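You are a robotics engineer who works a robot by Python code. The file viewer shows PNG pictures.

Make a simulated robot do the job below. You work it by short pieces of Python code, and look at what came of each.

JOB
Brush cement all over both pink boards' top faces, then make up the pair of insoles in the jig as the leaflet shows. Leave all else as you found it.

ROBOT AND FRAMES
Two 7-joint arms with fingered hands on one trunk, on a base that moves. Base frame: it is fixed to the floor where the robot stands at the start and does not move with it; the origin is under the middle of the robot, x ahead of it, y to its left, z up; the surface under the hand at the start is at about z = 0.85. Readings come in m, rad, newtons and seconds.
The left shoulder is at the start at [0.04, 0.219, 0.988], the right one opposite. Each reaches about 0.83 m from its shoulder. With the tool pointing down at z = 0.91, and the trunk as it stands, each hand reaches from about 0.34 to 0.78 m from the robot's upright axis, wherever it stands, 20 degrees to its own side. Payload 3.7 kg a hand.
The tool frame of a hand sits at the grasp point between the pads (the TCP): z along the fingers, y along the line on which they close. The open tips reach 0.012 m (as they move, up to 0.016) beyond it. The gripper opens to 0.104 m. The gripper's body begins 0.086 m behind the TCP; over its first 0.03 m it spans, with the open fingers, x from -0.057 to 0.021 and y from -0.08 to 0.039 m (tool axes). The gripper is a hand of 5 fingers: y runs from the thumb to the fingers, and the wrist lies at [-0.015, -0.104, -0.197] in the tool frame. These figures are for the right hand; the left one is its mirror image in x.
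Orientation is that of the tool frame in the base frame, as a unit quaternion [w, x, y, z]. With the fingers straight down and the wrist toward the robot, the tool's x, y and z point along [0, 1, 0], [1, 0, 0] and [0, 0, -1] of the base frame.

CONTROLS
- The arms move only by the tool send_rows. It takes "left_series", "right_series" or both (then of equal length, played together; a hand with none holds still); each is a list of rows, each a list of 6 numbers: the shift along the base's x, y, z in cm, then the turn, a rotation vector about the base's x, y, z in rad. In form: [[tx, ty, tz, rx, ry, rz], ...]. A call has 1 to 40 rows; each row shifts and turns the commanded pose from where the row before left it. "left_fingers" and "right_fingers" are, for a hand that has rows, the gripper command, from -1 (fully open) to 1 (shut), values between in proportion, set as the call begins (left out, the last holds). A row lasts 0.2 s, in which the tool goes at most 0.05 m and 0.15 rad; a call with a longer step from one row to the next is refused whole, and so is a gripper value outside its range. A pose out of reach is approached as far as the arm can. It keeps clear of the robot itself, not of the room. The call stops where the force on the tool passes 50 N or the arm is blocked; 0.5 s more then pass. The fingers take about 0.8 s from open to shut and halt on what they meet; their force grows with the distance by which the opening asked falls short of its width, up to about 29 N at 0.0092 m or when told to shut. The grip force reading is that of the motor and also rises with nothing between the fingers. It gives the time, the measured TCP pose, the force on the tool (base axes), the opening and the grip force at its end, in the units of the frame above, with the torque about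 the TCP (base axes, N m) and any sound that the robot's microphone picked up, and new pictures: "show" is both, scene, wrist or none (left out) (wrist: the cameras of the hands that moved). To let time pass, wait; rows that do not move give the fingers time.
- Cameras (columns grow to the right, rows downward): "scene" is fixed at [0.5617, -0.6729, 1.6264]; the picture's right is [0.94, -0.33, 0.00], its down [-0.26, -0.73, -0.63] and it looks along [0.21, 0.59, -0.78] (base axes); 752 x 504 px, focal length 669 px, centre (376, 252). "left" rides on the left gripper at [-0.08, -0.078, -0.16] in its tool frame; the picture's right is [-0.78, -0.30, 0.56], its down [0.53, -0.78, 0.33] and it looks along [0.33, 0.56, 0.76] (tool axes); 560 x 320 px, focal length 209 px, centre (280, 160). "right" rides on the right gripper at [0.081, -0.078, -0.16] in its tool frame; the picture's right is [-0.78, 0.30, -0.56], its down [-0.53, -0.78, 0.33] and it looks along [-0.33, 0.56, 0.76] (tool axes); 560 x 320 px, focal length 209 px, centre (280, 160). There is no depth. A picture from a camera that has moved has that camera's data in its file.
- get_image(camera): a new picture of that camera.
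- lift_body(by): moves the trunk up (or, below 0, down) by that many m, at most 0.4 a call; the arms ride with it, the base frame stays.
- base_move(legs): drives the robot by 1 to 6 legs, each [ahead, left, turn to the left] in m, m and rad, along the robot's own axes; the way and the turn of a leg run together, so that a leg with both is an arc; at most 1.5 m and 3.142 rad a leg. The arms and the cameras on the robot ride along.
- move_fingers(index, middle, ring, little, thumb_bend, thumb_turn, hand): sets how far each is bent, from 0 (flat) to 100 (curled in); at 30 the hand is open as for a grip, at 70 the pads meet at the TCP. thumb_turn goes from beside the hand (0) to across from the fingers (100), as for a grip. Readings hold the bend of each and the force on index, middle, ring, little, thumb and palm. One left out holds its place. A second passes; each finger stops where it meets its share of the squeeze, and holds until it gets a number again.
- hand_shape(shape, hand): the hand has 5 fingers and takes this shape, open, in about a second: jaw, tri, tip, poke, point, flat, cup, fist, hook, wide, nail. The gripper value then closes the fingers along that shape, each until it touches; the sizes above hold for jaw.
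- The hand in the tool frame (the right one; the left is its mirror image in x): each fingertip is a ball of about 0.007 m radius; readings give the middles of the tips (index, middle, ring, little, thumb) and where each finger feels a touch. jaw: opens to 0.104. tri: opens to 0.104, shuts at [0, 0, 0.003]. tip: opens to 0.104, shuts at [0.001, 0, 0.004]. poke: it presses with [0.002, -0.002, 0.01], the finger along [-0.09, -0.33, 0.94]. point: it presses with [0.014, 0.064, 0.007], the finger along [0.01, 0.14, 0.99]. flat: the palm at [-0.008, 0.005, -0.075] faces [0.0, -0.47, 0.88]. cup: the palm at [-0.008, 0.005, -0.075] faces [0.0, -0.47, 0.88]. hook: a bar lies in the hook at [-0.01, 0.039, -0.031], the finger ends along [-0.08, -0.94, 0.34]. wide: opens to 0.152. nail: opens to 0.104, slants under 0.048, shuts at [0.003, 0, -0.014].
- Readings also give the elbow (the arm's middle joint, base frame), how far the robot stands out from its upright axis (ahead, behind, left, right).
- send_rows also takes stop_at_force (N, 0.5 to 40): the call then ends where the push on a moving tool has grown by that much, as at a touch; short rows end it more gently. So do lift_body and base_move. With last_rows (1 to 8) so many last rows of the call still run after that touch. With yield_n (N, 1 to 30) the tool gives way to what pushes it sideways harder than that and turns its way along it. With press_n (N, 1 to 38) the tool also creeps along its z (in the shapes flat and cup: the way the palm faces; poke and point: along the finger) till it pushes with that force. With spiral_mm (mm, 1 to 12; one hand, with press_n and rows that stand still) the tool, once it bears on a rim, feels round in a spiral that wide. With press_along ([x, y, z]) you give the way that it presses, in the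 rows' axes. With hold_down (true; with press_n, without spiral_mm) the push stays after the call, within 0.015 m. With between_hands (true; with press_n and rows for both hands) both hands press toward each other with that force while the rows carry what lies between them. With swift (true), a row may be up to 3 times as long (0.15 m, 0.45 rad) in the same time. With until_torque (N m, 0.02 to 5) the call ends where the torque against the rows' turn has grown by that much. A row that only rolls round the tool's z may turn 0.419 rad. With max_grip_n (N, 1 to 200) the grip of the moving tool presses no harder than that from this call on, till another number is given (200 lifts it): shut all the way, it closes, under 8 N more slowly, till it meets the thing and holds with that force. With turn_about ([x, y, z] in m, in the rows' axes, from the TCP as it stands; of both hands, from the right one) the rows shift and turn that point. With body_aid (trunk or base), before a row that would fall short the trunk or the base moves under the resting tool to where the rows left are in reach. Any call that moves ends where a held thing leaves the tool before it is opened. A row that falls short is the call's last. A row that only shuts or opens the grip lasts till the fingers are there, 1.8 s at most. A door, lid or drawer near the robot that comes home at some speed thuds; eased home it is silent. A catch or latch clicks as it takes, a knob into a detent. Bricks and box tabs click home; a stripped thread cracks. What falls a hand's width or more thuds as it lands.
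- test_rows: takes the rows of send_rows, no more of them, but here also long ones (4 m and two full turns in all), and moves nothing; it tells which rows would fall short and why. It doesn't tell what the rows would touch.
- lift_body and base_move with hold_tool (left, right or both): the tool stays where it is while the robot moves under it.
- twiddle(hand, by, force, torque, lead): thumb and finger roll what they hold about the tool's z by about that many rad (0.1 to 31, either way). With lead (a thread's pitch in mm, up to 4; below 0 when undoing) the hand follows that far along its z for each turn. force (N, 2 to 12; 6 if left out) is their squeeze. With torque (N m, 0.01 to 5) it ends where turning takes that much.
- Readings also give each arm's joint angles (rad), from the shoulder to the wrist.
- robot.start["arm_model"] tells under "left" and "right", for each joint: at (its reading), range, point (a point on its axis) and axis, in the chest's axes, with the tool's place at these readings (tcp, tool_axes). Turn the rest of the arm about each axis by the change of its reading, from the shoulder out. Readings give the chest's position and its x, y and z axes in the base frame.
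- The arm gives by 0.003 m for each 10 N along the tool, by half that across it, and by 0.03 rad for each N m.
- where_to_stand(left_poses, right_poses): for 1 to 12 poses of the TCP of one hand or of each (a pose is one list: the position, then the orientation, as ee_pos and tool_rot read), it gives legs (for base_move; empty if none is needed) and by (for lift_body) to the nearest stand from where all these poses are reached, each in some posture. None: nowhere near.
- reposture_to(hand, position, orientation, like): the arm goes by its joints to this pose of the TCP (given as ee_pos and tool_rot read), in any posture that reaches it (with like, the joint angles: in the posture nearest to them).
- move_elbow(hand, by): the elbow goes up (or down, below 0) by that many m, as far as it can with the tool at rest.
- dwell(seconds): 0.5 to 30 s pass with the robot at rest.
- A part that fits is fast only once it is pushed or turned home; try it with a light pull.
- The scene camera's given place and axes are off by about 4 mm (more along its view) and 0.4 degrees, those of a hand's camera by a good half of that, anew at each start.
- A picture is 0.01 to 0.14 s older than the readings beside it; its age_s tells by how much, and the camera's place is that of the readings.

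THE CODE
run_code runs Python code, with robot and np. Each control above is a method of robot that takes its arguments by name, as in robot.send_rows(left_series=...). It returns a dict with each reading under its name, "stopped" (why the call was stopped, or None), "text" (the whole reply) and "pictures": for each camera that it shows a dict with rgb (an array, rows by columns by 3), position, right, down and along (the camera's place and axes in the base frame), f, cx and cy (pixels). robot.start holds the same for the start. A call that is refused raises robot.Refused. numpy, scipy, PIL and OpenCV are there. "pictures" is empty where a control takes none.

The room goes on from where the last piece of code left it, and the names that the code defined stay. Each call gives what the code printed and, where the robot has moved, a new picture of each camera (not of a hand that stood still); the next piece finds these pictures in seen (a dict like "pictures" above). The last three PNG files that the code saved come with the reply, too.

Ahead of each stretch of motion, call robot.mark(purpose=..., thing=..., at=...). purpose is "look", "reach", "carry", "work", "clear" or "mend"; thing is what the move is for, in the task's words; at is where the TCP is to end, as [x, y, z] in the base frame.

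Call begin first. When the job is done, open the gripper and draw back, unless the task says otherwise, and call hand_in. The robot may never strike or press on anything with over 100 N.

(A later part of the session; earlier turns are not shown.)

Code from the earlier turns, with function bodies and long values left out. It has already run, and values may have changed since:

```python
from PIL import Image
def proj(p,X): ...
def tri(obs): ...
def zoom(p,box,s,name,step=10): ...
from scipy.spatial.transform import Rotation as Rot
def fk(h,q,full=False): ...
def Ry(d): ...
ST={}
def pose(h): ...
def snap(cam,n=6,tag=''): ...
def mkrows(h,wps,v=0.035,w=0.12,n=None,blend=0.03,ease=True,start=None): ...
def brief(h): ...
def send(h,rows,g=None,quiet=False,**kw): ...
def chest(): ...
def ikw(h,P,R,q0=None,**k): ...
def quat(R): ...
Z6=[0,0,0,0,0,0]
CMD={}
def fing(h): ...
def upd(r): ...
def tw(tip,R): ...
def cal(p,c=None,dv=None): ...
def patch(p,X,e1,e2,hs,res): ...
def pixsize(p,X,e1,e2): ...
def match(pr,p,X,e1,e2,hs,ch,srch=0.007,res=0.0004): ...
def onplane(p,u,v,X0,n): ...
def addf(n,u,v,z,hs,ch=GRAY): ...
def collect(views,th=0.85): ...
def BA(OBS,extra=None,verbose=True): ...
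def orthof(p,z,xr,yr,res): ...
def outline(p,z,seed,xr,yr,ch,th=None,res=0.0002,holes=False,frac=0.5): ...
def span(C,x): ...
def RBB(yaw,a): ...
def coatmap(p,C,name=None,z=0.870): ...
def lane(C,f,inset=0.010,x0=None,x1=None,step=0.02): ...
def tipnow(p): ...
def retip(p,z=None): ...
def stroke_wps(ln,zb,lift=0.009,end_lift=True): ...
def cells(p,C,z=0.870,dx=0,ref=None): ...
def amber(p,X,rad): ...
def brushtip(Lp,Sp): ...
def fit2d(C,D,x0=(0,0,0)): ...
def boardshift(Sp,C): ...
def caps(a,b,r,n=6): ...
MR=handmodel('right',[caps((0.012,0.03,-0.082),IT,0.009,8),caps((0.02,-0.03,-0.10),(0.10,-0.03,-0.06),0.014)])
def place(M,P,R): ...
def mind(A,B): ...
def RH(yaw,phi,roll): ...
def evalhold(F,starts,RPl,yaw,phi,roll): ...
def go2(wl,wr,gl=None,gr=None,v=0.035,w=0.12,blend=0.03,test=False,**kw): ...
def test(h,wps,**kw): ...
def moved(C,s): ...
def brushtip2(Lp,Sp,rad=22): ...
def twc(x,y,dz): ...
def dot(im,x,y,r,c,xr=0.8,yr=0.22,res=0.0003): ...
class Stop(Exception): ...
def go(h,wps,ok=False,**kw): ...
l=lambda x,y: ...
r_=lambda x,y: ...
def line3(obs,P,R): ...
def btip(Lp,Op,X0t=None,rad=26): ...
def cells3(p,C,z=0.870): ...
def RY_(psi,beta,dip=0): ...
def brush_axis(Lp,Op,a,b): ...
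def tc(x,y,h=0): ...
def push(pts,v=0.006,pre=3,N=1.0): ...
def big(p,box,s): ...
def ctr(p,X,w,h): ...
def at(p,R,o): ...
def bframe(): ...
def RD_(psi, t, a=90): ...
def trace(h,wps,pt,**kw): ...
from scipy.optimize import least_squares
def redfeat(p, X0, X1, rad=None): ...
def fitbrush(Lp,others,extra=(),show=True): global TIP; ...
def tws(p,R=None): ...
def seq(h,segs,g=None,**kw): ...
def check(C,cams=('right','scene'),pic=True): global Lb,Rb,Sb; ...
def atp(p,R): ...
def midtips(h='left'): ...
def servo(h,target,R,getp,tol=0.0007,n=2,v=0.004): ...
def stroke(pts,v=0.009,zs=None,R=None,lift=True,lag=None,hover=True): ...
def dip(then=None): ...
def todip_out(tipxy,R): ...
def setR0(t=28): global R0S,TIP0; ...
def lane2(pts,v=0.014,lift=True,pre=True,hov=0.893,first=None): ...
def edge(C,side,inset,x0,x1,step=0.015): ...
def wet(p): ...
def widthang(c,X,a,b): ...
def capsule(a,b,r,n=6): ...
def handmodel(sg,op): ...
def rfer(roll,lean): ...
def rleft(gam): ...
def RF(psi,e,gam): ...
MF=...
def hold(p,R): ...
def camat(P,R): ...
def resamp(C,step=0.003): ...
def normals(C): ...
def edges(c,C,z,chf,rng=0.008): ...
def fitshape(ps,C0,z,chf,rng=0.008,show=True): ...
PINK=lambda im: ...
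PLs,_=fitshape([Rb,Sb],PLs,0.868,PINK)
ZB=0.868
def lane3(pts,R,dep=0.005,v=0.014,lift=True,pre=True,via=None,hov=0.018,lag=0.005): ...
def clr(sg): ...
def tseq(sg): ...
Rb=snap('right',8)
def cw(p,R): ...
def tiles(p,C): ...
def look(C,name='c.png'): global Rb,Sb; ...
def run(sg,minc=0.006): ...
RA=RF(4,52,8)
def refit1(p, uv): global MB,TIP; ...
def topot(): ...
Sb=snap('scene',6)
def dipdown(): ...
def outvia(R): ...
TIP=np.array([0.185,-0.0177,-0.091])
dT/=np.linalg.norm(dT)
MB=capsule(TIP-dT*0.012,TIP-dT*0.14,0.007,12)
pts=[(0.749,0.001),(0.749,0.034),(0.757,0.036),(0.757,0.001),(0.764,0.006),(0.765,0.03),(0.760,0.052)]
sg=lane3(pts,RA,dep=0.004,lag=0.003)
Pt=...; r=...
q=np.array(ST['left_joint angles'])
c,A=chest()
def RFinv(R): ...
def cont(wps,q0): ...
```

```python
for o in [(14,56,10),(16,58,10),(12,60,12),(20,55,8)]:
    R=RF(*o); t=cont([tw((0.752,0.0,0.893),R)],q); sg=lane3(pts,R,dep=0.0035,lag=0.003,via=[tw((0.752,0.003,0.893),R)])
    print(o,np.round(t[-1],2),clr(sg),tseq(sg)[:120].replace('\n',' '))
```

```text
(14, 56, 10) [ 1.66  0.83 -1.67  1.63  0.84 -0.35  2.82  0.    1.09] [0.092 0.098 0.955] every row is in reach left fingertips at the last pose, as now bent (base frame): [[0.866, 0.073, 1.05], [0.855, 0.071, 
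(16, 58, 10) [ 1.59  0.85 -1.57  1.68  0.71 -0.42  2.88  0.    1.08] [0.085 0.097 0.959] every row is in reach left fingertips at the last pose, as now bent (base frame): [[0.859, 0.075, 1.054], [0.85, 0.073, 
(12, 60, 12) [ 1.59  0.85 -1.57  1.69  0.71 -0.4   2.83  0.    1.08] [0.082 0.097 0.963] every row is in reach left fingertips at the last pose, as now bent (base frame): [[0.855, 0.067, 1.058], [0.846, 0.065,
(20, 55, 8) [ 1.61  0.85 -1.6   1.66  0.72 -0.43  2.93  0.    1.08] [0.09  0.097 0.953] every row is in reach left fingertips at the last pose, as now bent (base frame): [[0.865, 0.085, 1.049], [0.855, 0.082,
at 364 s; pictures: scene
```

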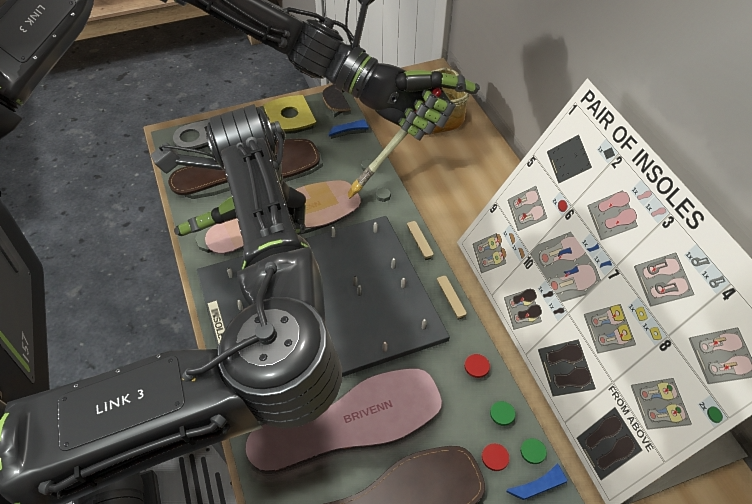

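```python
RB=RF(14,56,10)
robot.mark(purpose='work',thing='brush cement on the left pink board',at=list(map(float,cw((0.752,0.002,ZB-0.003),RB)[0])))
F0=np.array(ST['left_wrist_force'])
r=seq('left',[([tw((0.752,0.002,0.885),RB)],dict(v=0.02,w=0.08)),([cw((0.752,0.002,ZB-0.0025),RB)],dict(v=0.008))])
r=send('left',[Z6]*3); print(ST['left_mean force'],ST['left_elbow'])
P_,R_=pose('left'); print(P_+R_@TIP)
```

```text
t366.1 stop: None left P[ 0.8849 -0.0322  1.0242] F[0.7 0.9 1.3] open 0.0000 grip 29.0 ff[1.5, 0.9, 0.0, 7.2, 0.0, 0.4] q[ 1.46  0.84 -1.46  1.64  0.84 -0.4   2.68]
t366.7 stop: None left P[ 0.8849 -0.0324  1.024 ] F[0.9 1.4 2.8] open 0.0000 grip 29.0 ff[1.2, 0.9, 0.1, 7.0, 0.0, 0.5] q[ 1.46  0.84 -1.46  1.64  0.84 -0.4   2.67]
[0.52, 0.33, 1.4] [0.4854, 0.2923, 1.0531]
[0.7528 0.0038 0.8689]
at 367 s; pictures: scene, left
```

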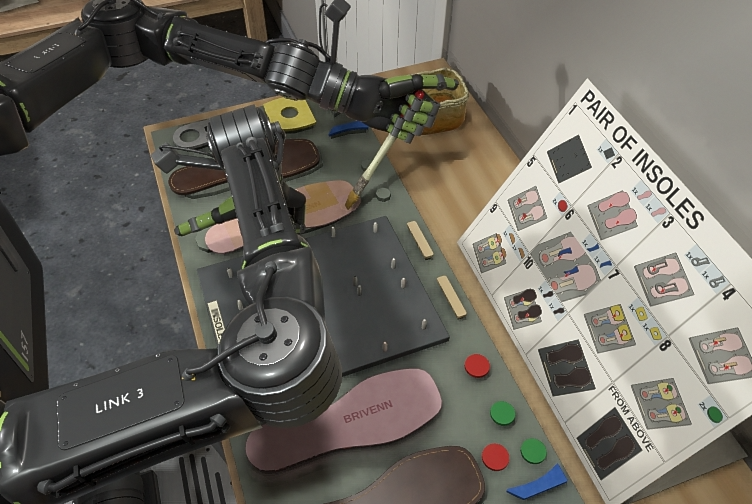

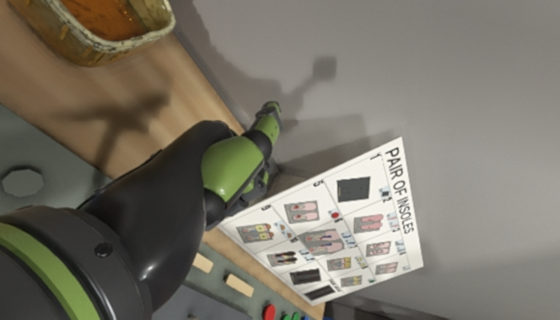

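```python
pts=[(0.749,0.002),(0.748,0.030),(0.756,0.032),(0.757,0.001),(0.764,0.006),(0.766,0.03),(0.760,0.050)]
sg=lane3(pts,RB,dep=0.0025,lag=0.002,pre=False)
for wps,o in sg: print(o,[np.round(w[0]+w[1]@TIP,4) for w in wps][:30])
run(sg); print(brief('left')); look(PLs); print(tiles(Rb,PLs)); print(tiles(Sb,PLs))
P_,R_=pose('left')
for p in (Sb,Rb): print(proj(cal(p),P_+R_@TIP))
Image.fromarray(np.hstack([zoom(Sb,(310,130,390,210),8,None),zoom(Rb,(350,60,430,140),8,None)])).save('a.png')
```

```text
{'v': 0.014, 'blend': 0.004, 'ease': False} [array([0.7501, 0.0188, 0.8675]), array([0.7499, 0.0288, 0.8675]), array([0.7579, 0.0325, 0.8675]), array([0.7584, 0.0221, 0.8675]), array([0.7586, 0.0054, 0.8675]), array([0.7634, 0.0039, 0.8675]), array([0.7671, 0.0142, 0.8675]), array([0.7679, 0.0271, 0.8675]), array([0.7666, 0.039 , 0.8675]), array([0.7619, 0.0505, 0.8675])]
{'v': 0.014, 'blend': 0.004, 'ease': False} [array([0.76 , 0.05 , 0.873]), array([0.7602, 0.046 , 0.888 ])]
left P[0.8928 0.0112 1.0436] F[0.9 0.2 0.3] open 0.0000 grip 29.2 ff[1.0, 1.5, 0.0, 2.6, 0.1, 0.6] q[ 1.6   0.91 -1.61  1.57  1.17 -0.3   2.43]
[[0.26  nan 0.11]
 [0.27 0.29 0.24]
 [0.11 0.29 0.12]
 [0.07  nan 0.1 ]
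 [0.06  nan 0.11]
 [0.1   nan 0.1 ]
 [0.05  nan 0.04]]
[[0.28  nan 0.12]
 [0.3  0.32 0.09]
 [0.07 0.26 0.12]
 [0.03  nan 0.02]
 [0.01  nan 0.01]
 [0.1   nan 0.09]
 [0.05  nan 0.04]]
[344.1669 177.8408]
[400.5072 104.5758]
at 369 s; pictures: scene, left, c.png, a.png
```

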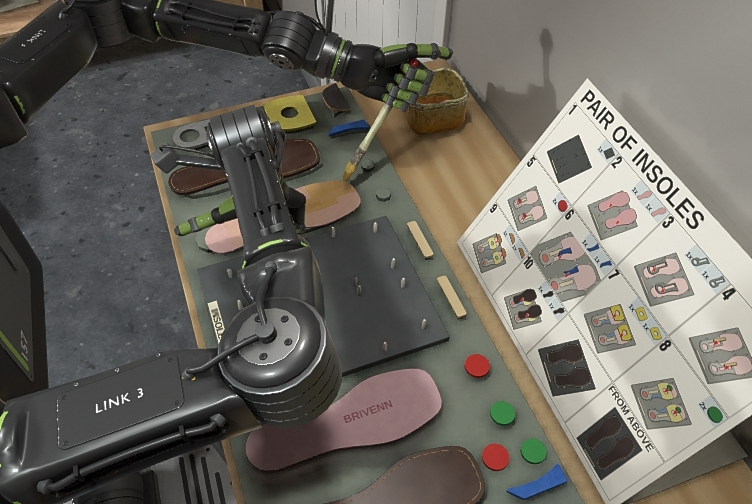

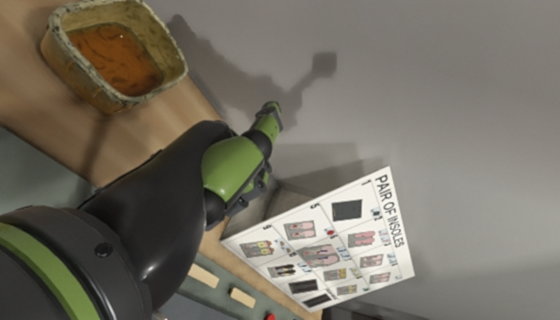

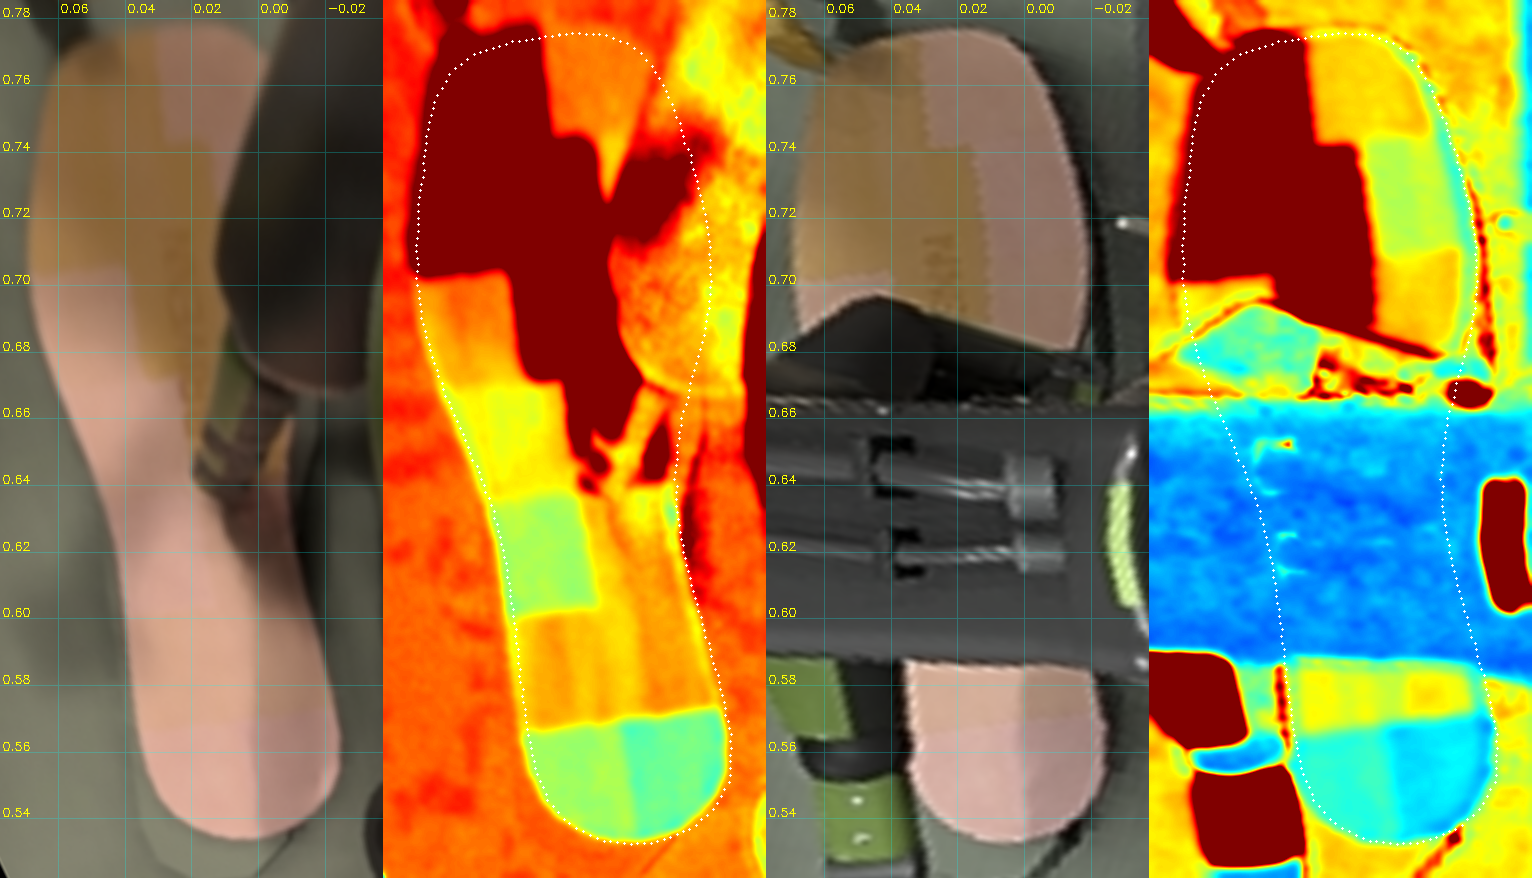

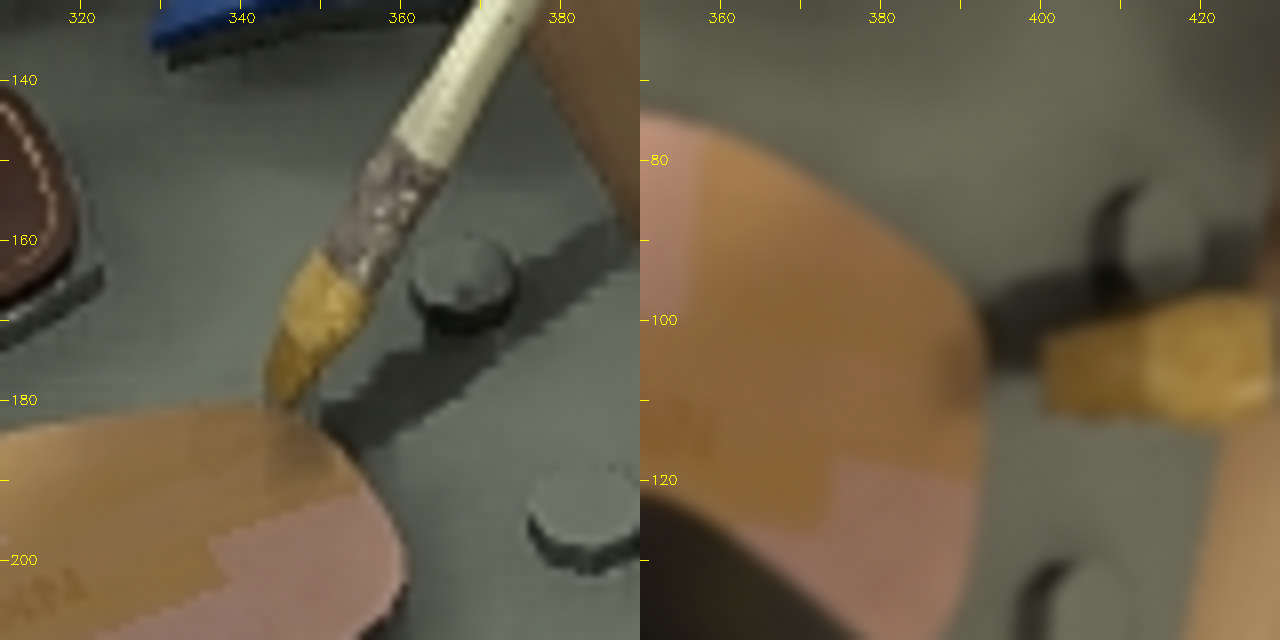

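```python
def retri(us,ur,apply=True):
    global TIP,MB
    P_,R_=pose('left'); X,res=tri([(cal(Sb),*us),(cal(Rb),*ur)]); T=(X-P_)@R_; print('tip',T,'old',TIP,res)
    if apply: TIP=T; MB=capsule(TIP-dT*0.012,TIP-dT*0.14,0.007,12)
retri((344.5,179.8),(400.3,107))
RB=RF(8,54,8)
e1=edge(PLs,-1,0.0055,0.672,0.766); print(np.round(e1,4))
sg=lane3(e1,RB,dep=0.004,lag=0.003); print(clr(sg),tseq(sg)[:100])
```

```text
tip [ 0.1858 -0.0196 -0.0879] old [ 0.185  -0.0177 -0.091 ] [array([ 0. , -0.4]), array([-0.5,  0.3])]
[[ 0.672  -0.0093]
 [ 0.6877 -0.0134]
 [ 0.7033 -0.0153]
 [ 0.719  -0.0139]
 [ 0.7347 -0.0096]
 [ 0.7503 -0.0046]
 [ 0.766   0.0048]]
[0.071 0.029 0.95 ] every row is in reach
left fingertips at the last pose, as now bent (base frame): [[0.876, 0.024, 1.
at 369 s; pictures: scene
```

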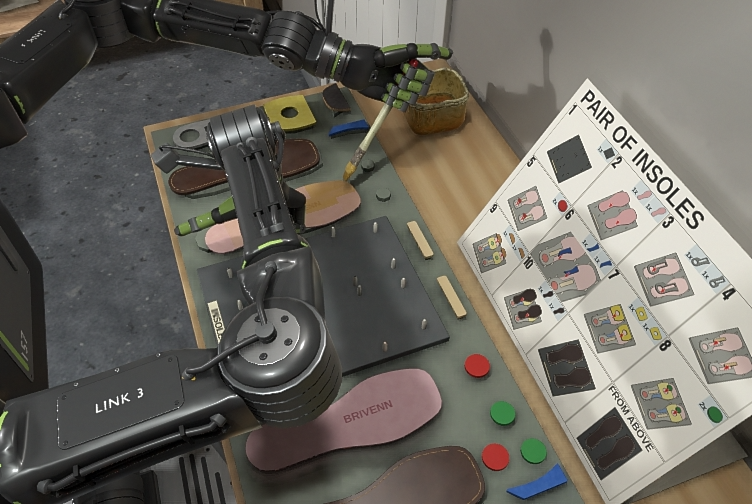

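```python
robot.mark(purpose='work',thing='brush cement on the left pink board',at=list(map(float,sg[-1][0][-1][0])))
run(sg); print(brief('left'))
def after(C,box1=(310,140,390,220),box2=(350,80,430,160)):
    look(C); print(np.hstack([tiles(Rb,C),tiles(Sb,C)]))
    P_,R_=pose('left'); us=proj(cal(Sb),P_+R_@TIP); ur=proj(cal(Rb),P_+R_@TIP); print(us,ur)
    b1=(int(us[0])-35,int(us[1])-50,int(us[0])+45,int(us[1])+30); b2=(int(ur[0])-35,int(ur[1])-40,int(ur[0])+45,int(ur[1])+40)
    Image.fromarray(np.hstack([zoom(Sb,b1,7,None),zoom(Rb,b2,7,None)])).save('a.png')
after(PLs)
```

```text
left P[ 0.8933 -0.039   1.0401] F[ 0.2 -0.4 -1.1] open 0.0000 grip 29.1 ff[1.0, 1.6, 0.0, 2.6, 0.0, 0.4] q[ 1.65  0.8  -1.67  1.48  1.64 -0.24  2.01]
[[0.26  nan 0.11 0.28  nan 0.11]
 [0.28 0.29 0.24 0.3  0.31 0.11]
 [0.11 0.29 0.12 0.08 0.23 0.28]
 [0.08  nan 0.1  0.03  nan 0.02]
 [0.05  nan 0.11 0.01  nan 0.01]
 [0.1   nan 0.1  0.1   nan 0.09]
 [0.05  nan 0.04 0.05  nan 0.04]]
[352.5393 195.4242] [394.0115 135.911 ]
at 373 s; pictures: scene, left, c.png, a.png
```

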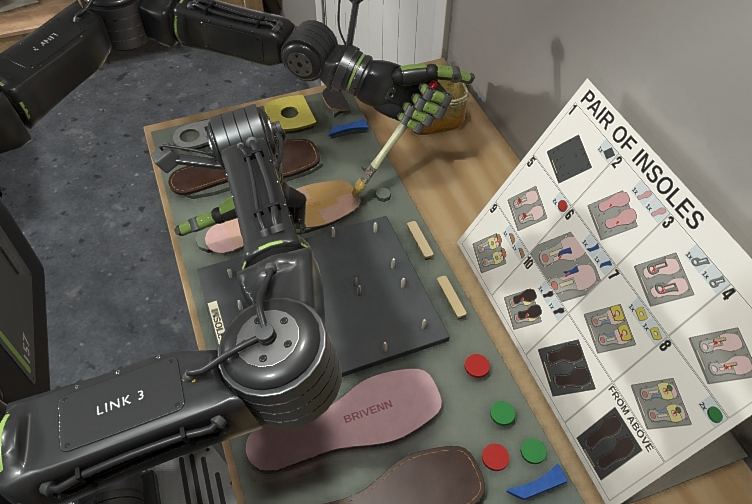

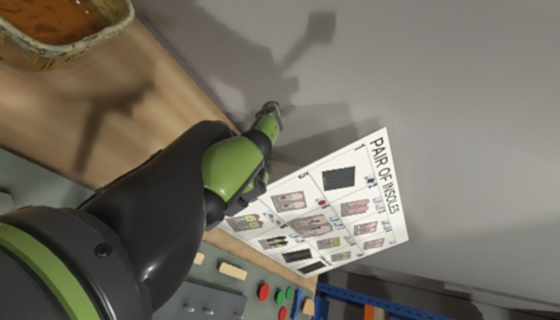

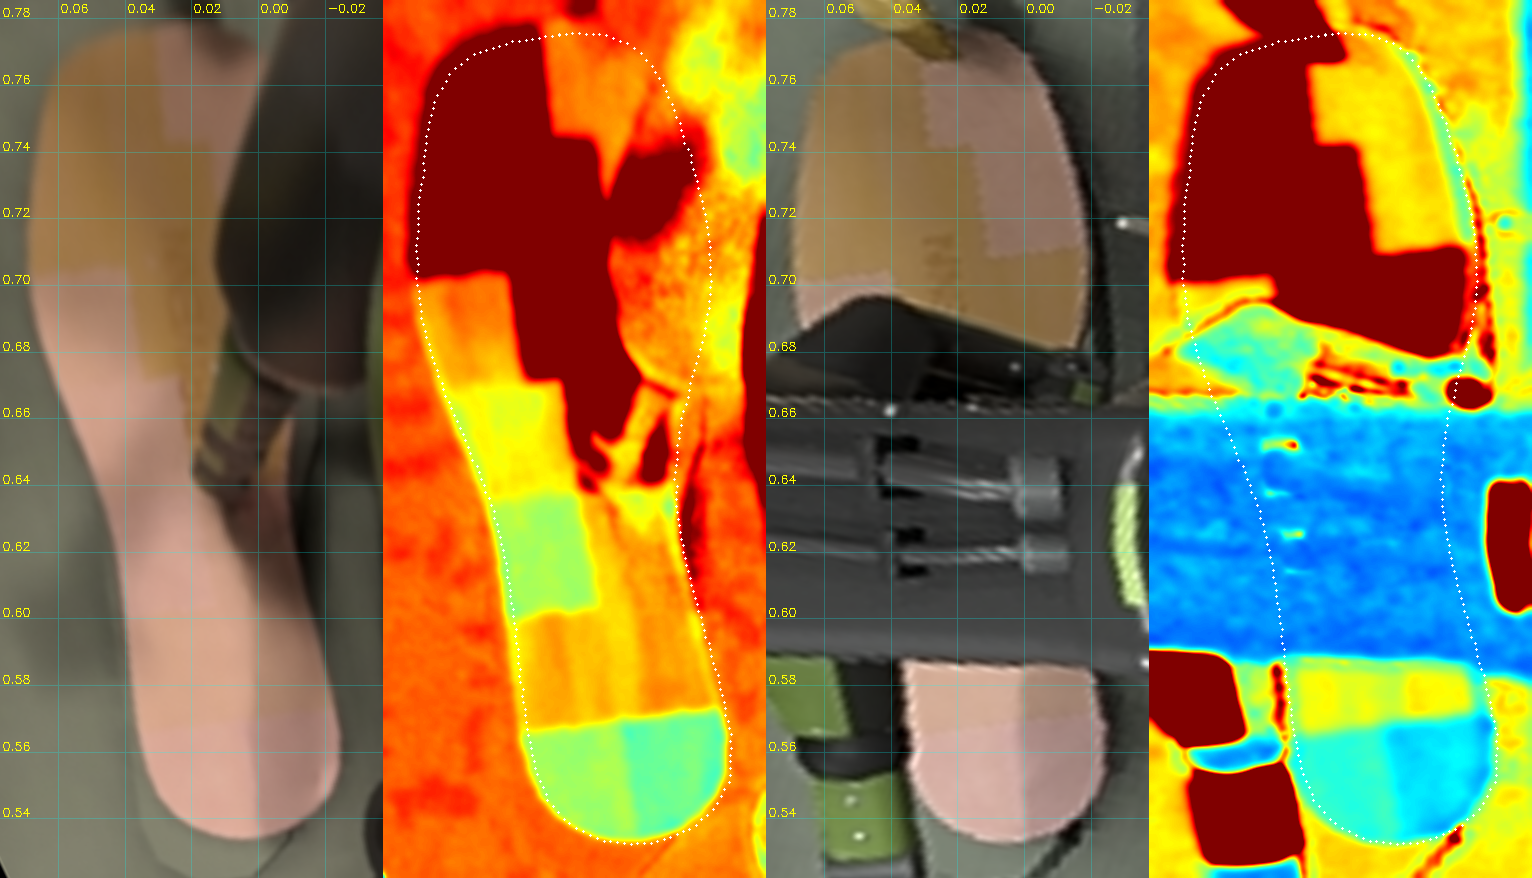

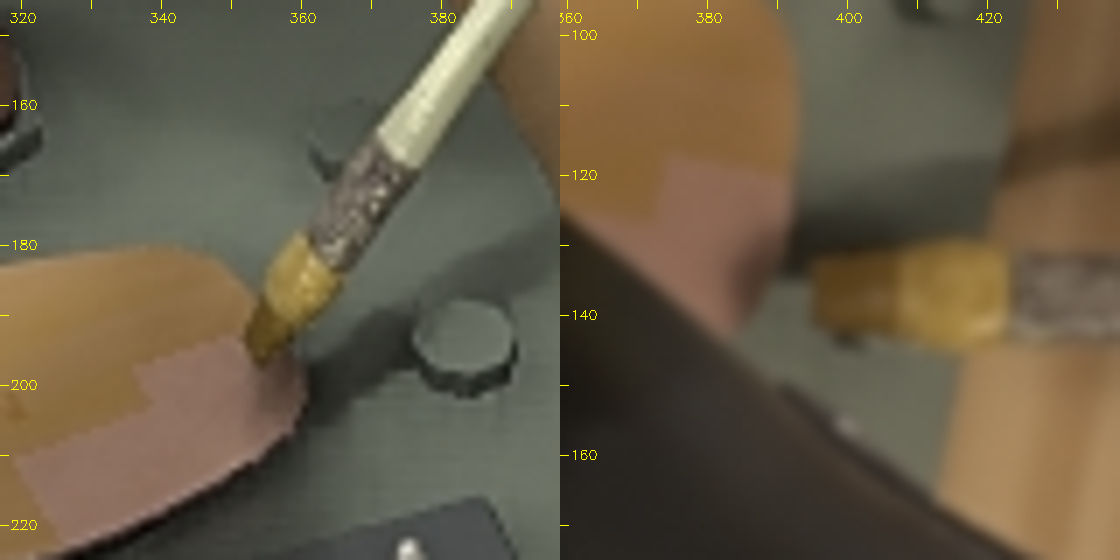

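```python
retri((353.2,195.5),(395.3,136.3))
la=edge(PLs,1,0.005,0.542,0.703); lb=edge(PLs,1,0.0135,0.540,0.703)[::-1]; lc=edge(PLs,1,0.022,0.538,0.622)
print(np.round(la,3).tolist(),np.round(lb,3).tolist(),np.round(lc,3).tolist())
sv=CMD['left']
for o in [(45,45,-35),(45,50,-30),(55,50,-35),(60,50,-40),(35,52,-20),(45,55,-25)]:
    R=RF(*o); CMD['left']=tw((0.77,0.016,0.888),RB)
    sg=lane3(la[::-1]+lb[::-1][:]+[],R,dep=0.003,lag=0.002,via=[tw((0.72,0.05,0.90),R)])
    t=cont([tw((0.72,0.05,0.90),R),tw((0.54,0.0,0.87),R)],ST['left_joint angles'])
    print(o,clr(sg),tseq(sg)[:100].replace('\n',' '),np.round(t[-1],2))
CMD['left']=sv
```

```text
tip [ 0.1849 -0.0193 -0.0871] old [ 0.1858 -0.0196 -0.0879] [array([ 0. , -0.3]), array([-0.4,  0.2])]
[[0.542, 0.018], [0.558, 0.027], [0.574, 0.03], [0.59, 0.032], [0.606, 0.034], [0.622, 0.036], [0.639, 0.041], [0.655, 0.047], [0.671, 0.054], [0.687, 0.059], [0.703, 0.062]] [[0.703, 0.053], [0.687, 0.05], [0.67, 0.045], [0.654, 0.038], [0.638, 0.032], [0.621, 0.028], [0.605, 0.025], [0.589, 0.023], [0.573, 0.021], [0.556, 0.017], [0.54, 0.008]] [[0.538, 0.007], [0.555, 0.009], [0.572, 0.012], [0.588, 0.014], [0.605, 0.016], [0.622, 0.019]]
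(45, 45, -35) [0.055 0.018 0.92 ] every row is in reach left fingertips at the last pose, as now bent (base frame): [[0.797, 0.143, 1. [-0.12  1.27 -0.12  2.35  2.35  0.12  1.19  0.    0.97]
(45, 50, -30) [0.05  0.018 0.937] every row is in reach left fingertips at the last pose, as now bent (base frame): [[0.788, 0.135, 1. [ 1.13  1.52 -1.46  2.43  2.27  0.41  1.33  0.    1.06]
(55, 50, -35) [0.061 0.019 0.928] every row is in reach left fingertips at the last pose, as now bent (base frame): [[0.771, 0.149, 1. [-0.25  0.93  0.14  2.5   0.42 -0.35  2.85  0.    0.88]
(60, 50, -40) [0.066 0.019 0.919] every row is in reach left fingertips at the last pose, as now bent (base frame): [[0.762, 0.154, 1. [-0.31  0.85  0.18  2.51  0.45 -0.3   2.76  0.    0.87]
(35, 52, -20) [0.037 0.016 0.943] every row is in reach left fingertips at the last pose, as now bent (base frame): [[0.798, 0.115, 1. [ 2.05  1.43 -2.33  2.43  2.52  0.4   1.13  0.    1.09]
(45, 55, -25) [0.046 0.017 0.949] every row is in reach left fingertips at the last pose, as now bent (base frame): [[0.778, 0.125, 1. [-0.07  1.11 -0.03  2.51  0.31 -0.45  3.    0.    0.93]
at 373 s; pictures: scene
```

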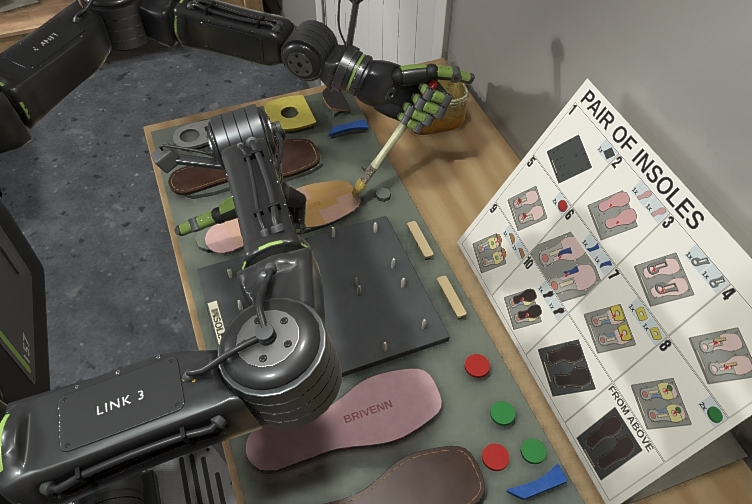

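```python
Wl=np.array([0.015,-0.104,-0.197])
for o in [(45,45,-35),(40,46,-28),(35,45,-25),(30,45,-20),(30,48,-15),(25,48,-10)]:
    R=RF(*o); p=tw((0.54,0.005,0.868),R)[0]
    CMD['left']=tw((0.72,0.05,0.90),R)
    sg=lane3(la[::-1]+lb[::-1][:]+[],R,dep=0.003,lag=0.002); c1=clr(sg)
    CMD['left']=tw((0.55,0.0,0.90),R)
    sg=lane3(edge(PLs,-1,0.005,0.54,0.615),R,dep=0.003,lag=0.002); c2=clr(sg)
    sols=[ikw('left',p,R,q0) for q0 in ([1.4,1.3,-1.5,2.2,2.2,-0.3,1.3],[0.5,1.3,-0.8,2.2,2.2,-0.3,1.3])]
    print(o,'wrist',np.round(p+R@Wl,3),c1,c2,[(np.round(s[0],2).tolist(),np.round(s[3],2).tolist()) for s in sols])
CMD['left']=sv
```

```text
(45, 45, -35) wrist [0.495 0.191 0.976] [0.055 0.018 0.92 ] [ 0.028 -0.01   0.92 ] [([0.17, 1.48, -0.52, 2.34, 1.81, 0.32, 1.82], [0.29, 0.39, 1.04]), ([-0.15, 1.3, -0.1, 2.34, 2.07, 0.13, 1.49], [0.27, 0.38, 0.98])]
(40, 46, -28) wrist [0.5   0.182 0.991] [0.049 0.017 0.93 ] [ 0.023 -0.011  0.93 ] [([0.85, 1.5, -1.17, 2.35, 2.16, 0.28, 1.51], [0.3, 0.39, 1.05]), ([0.41, 1.47, -0.69, 2.35, 2.26, 0.24, 1.39], [0.29, 0.39, 1.04])]
(35, 45, -25) wrist [0.514 0.181 0.996] [0.043 0.017 0.928] [ 0.017 -0.013  0.928] [([0.98, 1.46, -1.26, 2.31, 2.21, 0.2, 1.48], [0.31, 0.39, 1.05]), ([0.82, 1.46, -1.09, 2.31, 2.27, 0.18, 1.41], [0.31, 0.39, 1.04])]
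(30, 45, -20) wrist [0.522 0.175 1.005] [0.037 0.016 0.928] [ 0.01  -0.014  0.928] [([1.59, 1.43, -1.86, 2.3, 2.37, 0.19, 1.37], [0.33, 0.38, 1.07]), ([1.52, 1.43, -1.78, 2.3, 2.41, 0.18, 1.32], [0.32, 0.38, 1.06])]
(30, 48, -15) wrist [0.51  0.162 1.018] [0.036 0.016 0.935] [ 0.009 -0.014  0.935] [([1.93, 1.41, -2.18, 2.37, 2.73, 0.3, 1.0], [0.33, 0.38, 1.08]), ([1.9, 1.42, -2.15, 2.37, 2.75, 0.3, 0.97], [0.33, 0.38, 1.08])]
(25, 48, -10) wrist [0.517 0.155 1.026] [0.029 0.015 0.935] [ 0.003 -0.016  0.935] [([2.15, 1.33, -2.4, 2.36, 2.79, 0.31, 0.98], [0.34, 0.38, 1.11]), ([2.15, 1.33, -2.4, 2.36, 2.79, 0.31, 0.98], [0.34, 0.38, 1.11])]
at 373 s; pictures: none, as the robot has not moved
```

```python
def zig(C,x0,x1,pitch=0.008,inset=0.004,first=1,ymin=None,ymax=None):
    n=int(round(abs(x1-x0)/pitch))+1; out=[]; s=first
    for x in np.linspace(x0,x1,n):
        a,b=span(C,x); ys=np.linspace(a,b,200); d=np.array([np.hypot(C[:,0]-x,C[:,1]-y).min() for y in ys]); ok=ys[d>=min(inset,d.max()*0.9)]
        lo,hi=ok.min(),ok.max()
        if ymin is not None: lo=max(lo,ymin(x))
        if ymax is not None: hi=min(hi,ymax(x))
        out+=[(x,lo),(x,hi)][::s]; s=-s
    return out
def plen(p): return float(np.linalg.norm(np.diff(np.array(p),axis=0),axis=1).sum())
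Z=zig(PLs,0.538,0.634); print(plen(Z))
ext=[(0.538,-0.012),(0.55,-0.022),(0.58,-0.02),(0.61,-0.011),(0.635,-0.006),(0.635,0.04),(0.55,0.026)]
for hx,hy in [(0.70,-0.005),(0.72,-0.003)]:
  for yaw in (50,65,80,95):
    Rh=RH(yaw,28,-5); ph=hold((hx,hy),Rh)[0]; M=place(MR,ph,Rh); row=[]
    for o in [(8,52,8),(15,50,0),(22,50,-8),(30,48,-15)]:
        R=RF(*o); row.append((round(min(mind(place(MF,*cw((x,y,0.865),R)),M) for x,y in ext),3),round(min(mind(place(MB,*cw((x,y,0.865),R)),M) for x,y in ext),3)))
    s=ikw('right',ph,Rh); print(hx,yaw,[(float(a),float(b)) for a,b in row],'%.3f %.2f'%(s[1],s[2]),np.round(s[3],2))
for o in [(8,52,8),(15,50,0),(22,50,-8)]:
    R=RF(*o); print(o,np.round(cont([tw((0.72,0.05,0.90),R),tw((0.54,0.0,0.87),R)],ST['left_joint angles'])[-1],2))
```

```text
0.6984777079621568
0.7 50 [(-0.022, -0.004), (-0.024, 0.003), (-0.018, 0.008), (-0.011, 0.014)] 0.000 0.45 [ 0.57 -0.36  1.14]
0.7 65 [(-0.022, 0.0), (-0.026, 0.006), (-0.015, 0.011), (-0.005, 0.016)] 0.000 0.46 [ 0.58 -0.36  1.13]
0.7 80 [(-0.023, 0.003), (-0.02, 0.008), (-0.016, 0.013), (-0.005, 0.019)] 0.000 0.45 [ 0.58 -0.36  1.12]
0.7 95 [(-0.023, 0.005), (-0.02, 0.01), (-0.019, 0.015), (-0.005, 0.021)] 0.000 0.41 [ 0.58 -0.35  1.12]
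0.72 50 [(-0.022, -0.002), (-0.023, 0.007), (-0.023, 0.012), (-0.015, 0.017)] 0.000 0.42 [ 0.58 -0.35  1.13]
0.72 65 [(-0.023, 0.004), (-0.021, 0.011), (-0.021, 0.018), (-0.01, 0.026)] 0.000 0.43 [ 0.58 -0.35  1.13]
0.72 80 [(-0.023, 0.008), (-0.021, 0.015), (-0.016, 0.022), (-0.005, 0.029)] 0.000 0.42 [ 0.58 -0.35  1.12]
0.72 95 [(-0.026, 0.009), (-0.019, 0.018), (-0.012, 0.025), (-0.001, 0.032)] 0.000 0.37 [ 0.58 -0.33  1.11]
(8, 52, 8) [ 1.4   1.26 -1.45  2.38  0.61 -0.53  3.    0.    1.05]
(15, 50, 0) [ 1.19  1.3  -1.26  2.37  0.62 -0.45  3.    0.01  1.04]
(22, 50, -8) [ 0.79  1.32 -0.88  2.37  0.58 -0.39  3.    0.    1.01]
at 373 s; pictures: none, as the robot has not moved
```

```python
M=place(MR,*pose('right'))
for o in [(45,45,-35),(55,46,-40),(65,46,-45)]:
    R=RF(*o); print(o,np.round(tw((0.54,0,0.868),R)[0]+R@Wl,3))
    for x in (0.56,0.58,0.59,0.60,0.61,0.62,0.63,0.64):
        print('  %.2f'%x,[('%.0f/%.0f'%(1000*mind(place(MB,*cw((x,y,0.865),R)),M),1000*mind(place(MF,*cw((x,y,0.865),R)),M))) for y in (-0.02,-0.012,-0.004,0.004,0.012,0.02,0.028)])
```

```text
(45, 45, -35) [0.495 0.186 0.976]
  0.56 ['21/29', '27/35', '32/43', '38/50', '43/57', '49/65', '55/72']
  0.58 ['7/36', '13/43', '18/50', '24/58', '30/65', '35/72', '41/79']
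  0.59 ['1/40', '5/47', '12/54', '17/61', '22/69', '28/76', '34/83']
  0.60 ['-7/43', '-1/51', '5/58', '10/65', '15/72', '21/79', '27/87']
  0.61 ['-11/47', '-7/54', '-3/62', '3/69', '8/76', '14/83', '21/90']
  0.62 ['-9/51', '-15/58', '-8/65', '-4/72', '2/80', '10/87', '17/95']
  0.63 ['-3/55', '-7/62', '-12/69', '-7/76', '1/83', '8/91', '16/98']
  0.64 ['4/61', '-1/67', '-3/74', '-1/81', '4/88', '11/95', '19/102']
(55, 46, -40) [0.468 0.182 0.967]
  0.56 ['30/37', '34/44', '39/52', '44/59', '49/67', '54/74', '59/82']
  0.58 ['14/43', '19/50', '24/57', '28/64', '33/71', '38/79', '43/86']
  0.59 ['6/47', '11/54', '16/60', '21/67', '25/75', '30/82', '35/89']
  0.60 ['-1/50', '3/57', '8/64', '12/72', '18/79', '22/86', '28/93']
  0.61 ['-9/53', '-4/60', '-0/67', '5/75', '10/82', '16/89', '22/97']
  0.62 ['-10/57', '-13/65', '-6/71', '-3/78', '4/86', '11/93', '18/100']
  0.63 ['-6/60', '-8/68', '-13/75', '-6/83', '1/90', '9/97', '17/104']
  0.64 ['3/64', '-3/71', '-4/78', '-1/86', '5/93', '12/101', '19/108']
(65, 46, -45) [0.443 0.175 0.958]
  0.56 ['38/46', '42/54', '46/61', '50/69', '54/76', '58/84', '62/92']
  0.58 ['21/49', '25/56', '28/64', '32/71', '36/79', '41/87', '45/94']
  0.59 ['12/51', '16/58', '20/66', '24/73', '28/81', '32/88', '37/96']
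  0.60 ['4/54', '7/61', '11/69', '15/76', '19/83', '24/91', '29/98']
  0.61 ['-5/58', '-1/66', '3/72', '7/79', '11/87', '17/94', '24/101']
  0.62 ['-10/61', '-10/69', '-5/76', '-1/83', '5/91', '12/98', '19/105']
  0.63 ['-9/65', '-9/72', '-12/79', '-6/87', '2/94', '10/101', '18/109']
  0.64 ['0/69', '-4/77', '-6/84', '-2/91', '5/98', '12/105', '19/112']
at 373 s; pictures: none, as the robot has not moved
```

```python
wd=topot(); t=test('left',wd,blend=0.015)
if 'every row' in t:
    go('left',wd,blend=0.015)
    Sb=snap('scene',4); P_,R_=pose('left'); us=proj(cal(Sb),P_+R_@TIP); print(us,proj(cal(Sb),np.array([0.964,0.176,0.92])))
    zoom(Sb,(380,30,500,150),7,'a.png')
```

```text
every row is in reach
t375.1 stop: None left P[1.0086 0.0764 1.1097] F[ 0.4 -0.9 -0.5] open 0.0000 grip 28.4 ff[1.0, 1.5, 0.0, 2.5, 0.0, 0.3] q[ 1.5   0.66 -1.35  1.04  0.35 -0.14  2.35]
[432.4581  76.3555] [434.2668  85.7355]
at 375 s; pictures: scene, left, a.png
```

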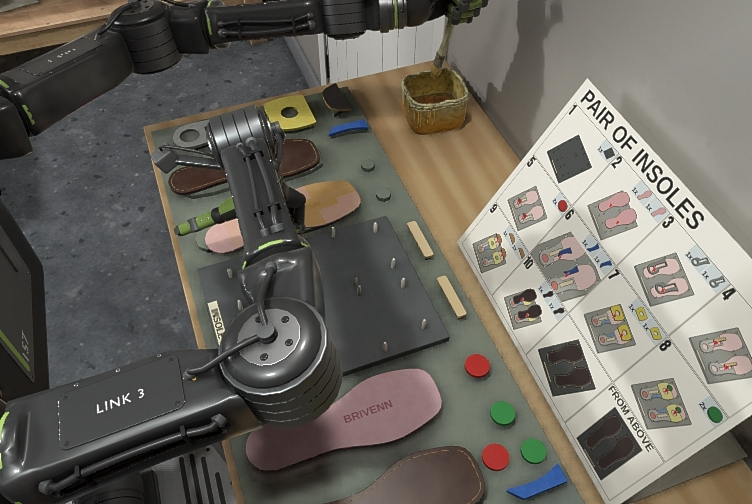

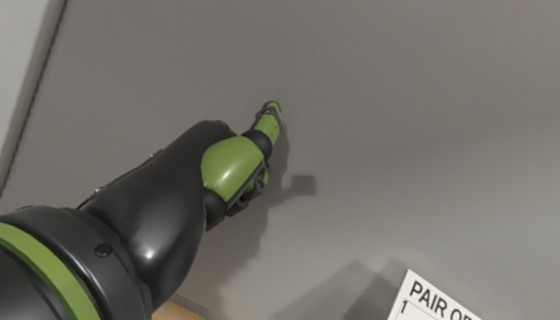

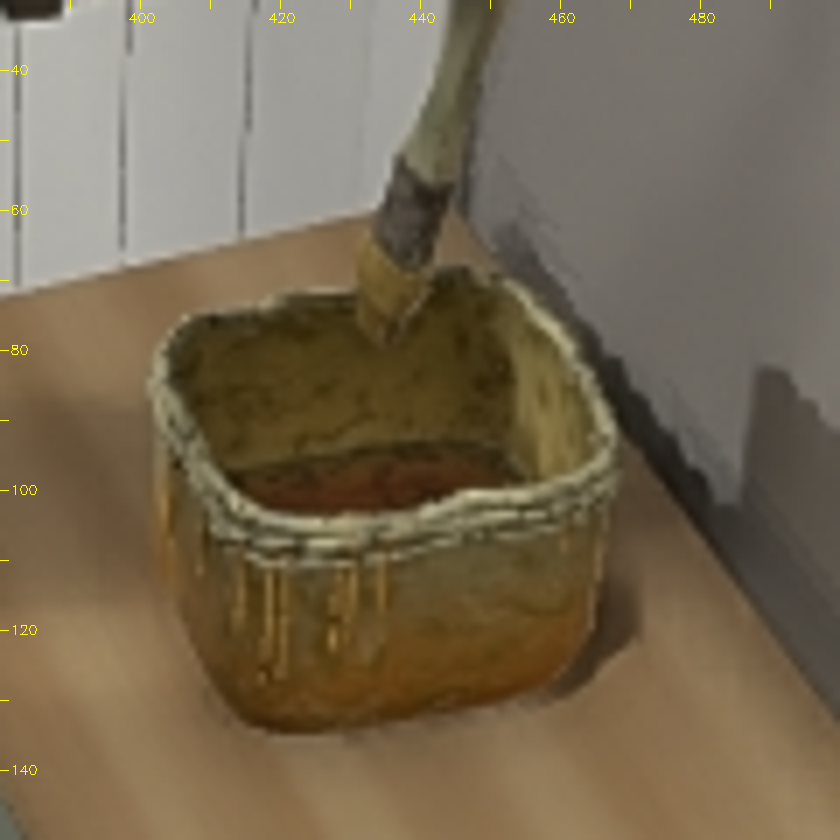

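```python
dipdown(); print(brief('left'))
RC=RF(45,45,-35)
Z=zig(PLs,0.537,0.577,inset=0.0035,first=-1); print(np.round(Z,3).tolist(),plen(Z))
la=edge(PLs,1,0.005,0.59,0.703)
pts=Z+la; print(plen(pts))
via=outvia(RC)+[tw((0.70,0.085,0.93),RC),tw((0.57,0.04,0.90),RC)]
sg=lane3(pts,RC,dep=0.003,lag=0.002,via=via); print(clr(sg),tseq(sg)[:400])
print(sum(len(mkrows('left',w,start=CMD['left'],**o)) for w,o in sg[:1]))
```

```text
left P[1.0095 0.0755 1.043 ] F[-0.9  0.1  0.3] open 0.0000 grip 29.1 ff[1.1, 1.5, 0.0, 2.2, 0.1, 0.2] q[ 1.26  0.61 -1.09  1.03  0.19 -0.1   2.29]
[[0.537, 0.011], [0.537, -0.006], [0.545, -0.019], [0.545, 0.023], [0.553, 0.027], [0.553, -0.023], [0.561, -0.023], [0.561, 0.029], [0.569, 0.031], [0.569, -0.022], [0.577, -0.021], [0.577, 0.032]] 0.31626492649037
0.4468884054822618
[0.03 0.01 0.92] every row is in reach
left fingertips at the last pose, as now bent (base frame): [[0.68, 0.133, 1.004], [0.67, 0.125, 0.991], [0.66, 0.12, 0.976], [0.652, 0.111, 0.963], [0.745, 0.137, 1.009]]
18
at 376 s; pictures: scene, left
```

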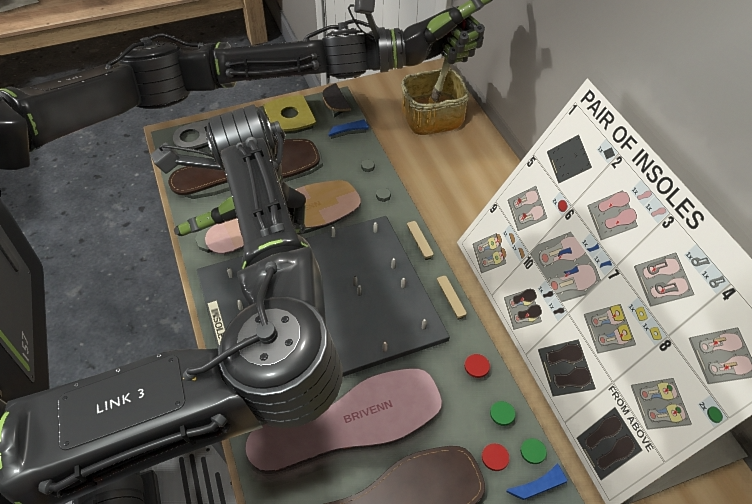

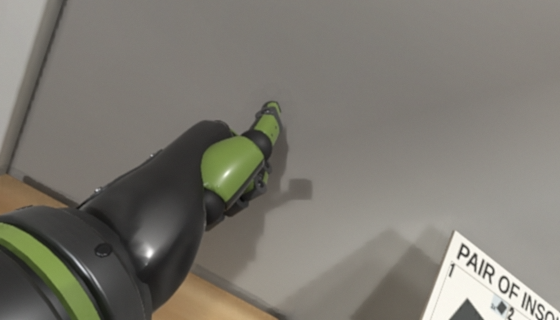

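```python
robot.mark(purpose='work',thing='brush cement on the left pink board',at=list(map(float,cw((0.5385,0.011,ZB-0.003),RC)[0])))
seq('left',[(via+[tw((0.541,0.012,0.884),RC)],dict(v=0.04,blend=0.015))])
print(ST['left_elbow']); after(PLs)
```

```text
t380.4 stop: None left P[0.6579 0.0571 1.0475] F[-0.3 -0.7  0. ] open 0.0000 grip 29.0 ff[1.0, 1.4, 0.1, 2.2, 0.0, 0.1] q[ 1.59  1.56 -1.91  2.34  1.78  0.35  1.93]
[0.2797, 0.388, 1.0673]
[[0.26  nan 0.11 0.28  nan 0.11]
 [0.27 0.29 0.14 0.3  0.32 0.12]
 [0.11 0.29 0.11 0.07 0.27 0.28]
 [0.08  nan 0.11 0.03  nan 0.02]
 [0.06  nan 0.11 0.01  nan 0.01]
 [0.1   nan 0.1  0.09  nan 0.07]
 [0.05  nan 0.04 0.05  nan 0.03]]
[206.8621 228.5641] [216.8752  71.4855]
at 380 s; pictures: scene, left, c.png, a.png
```

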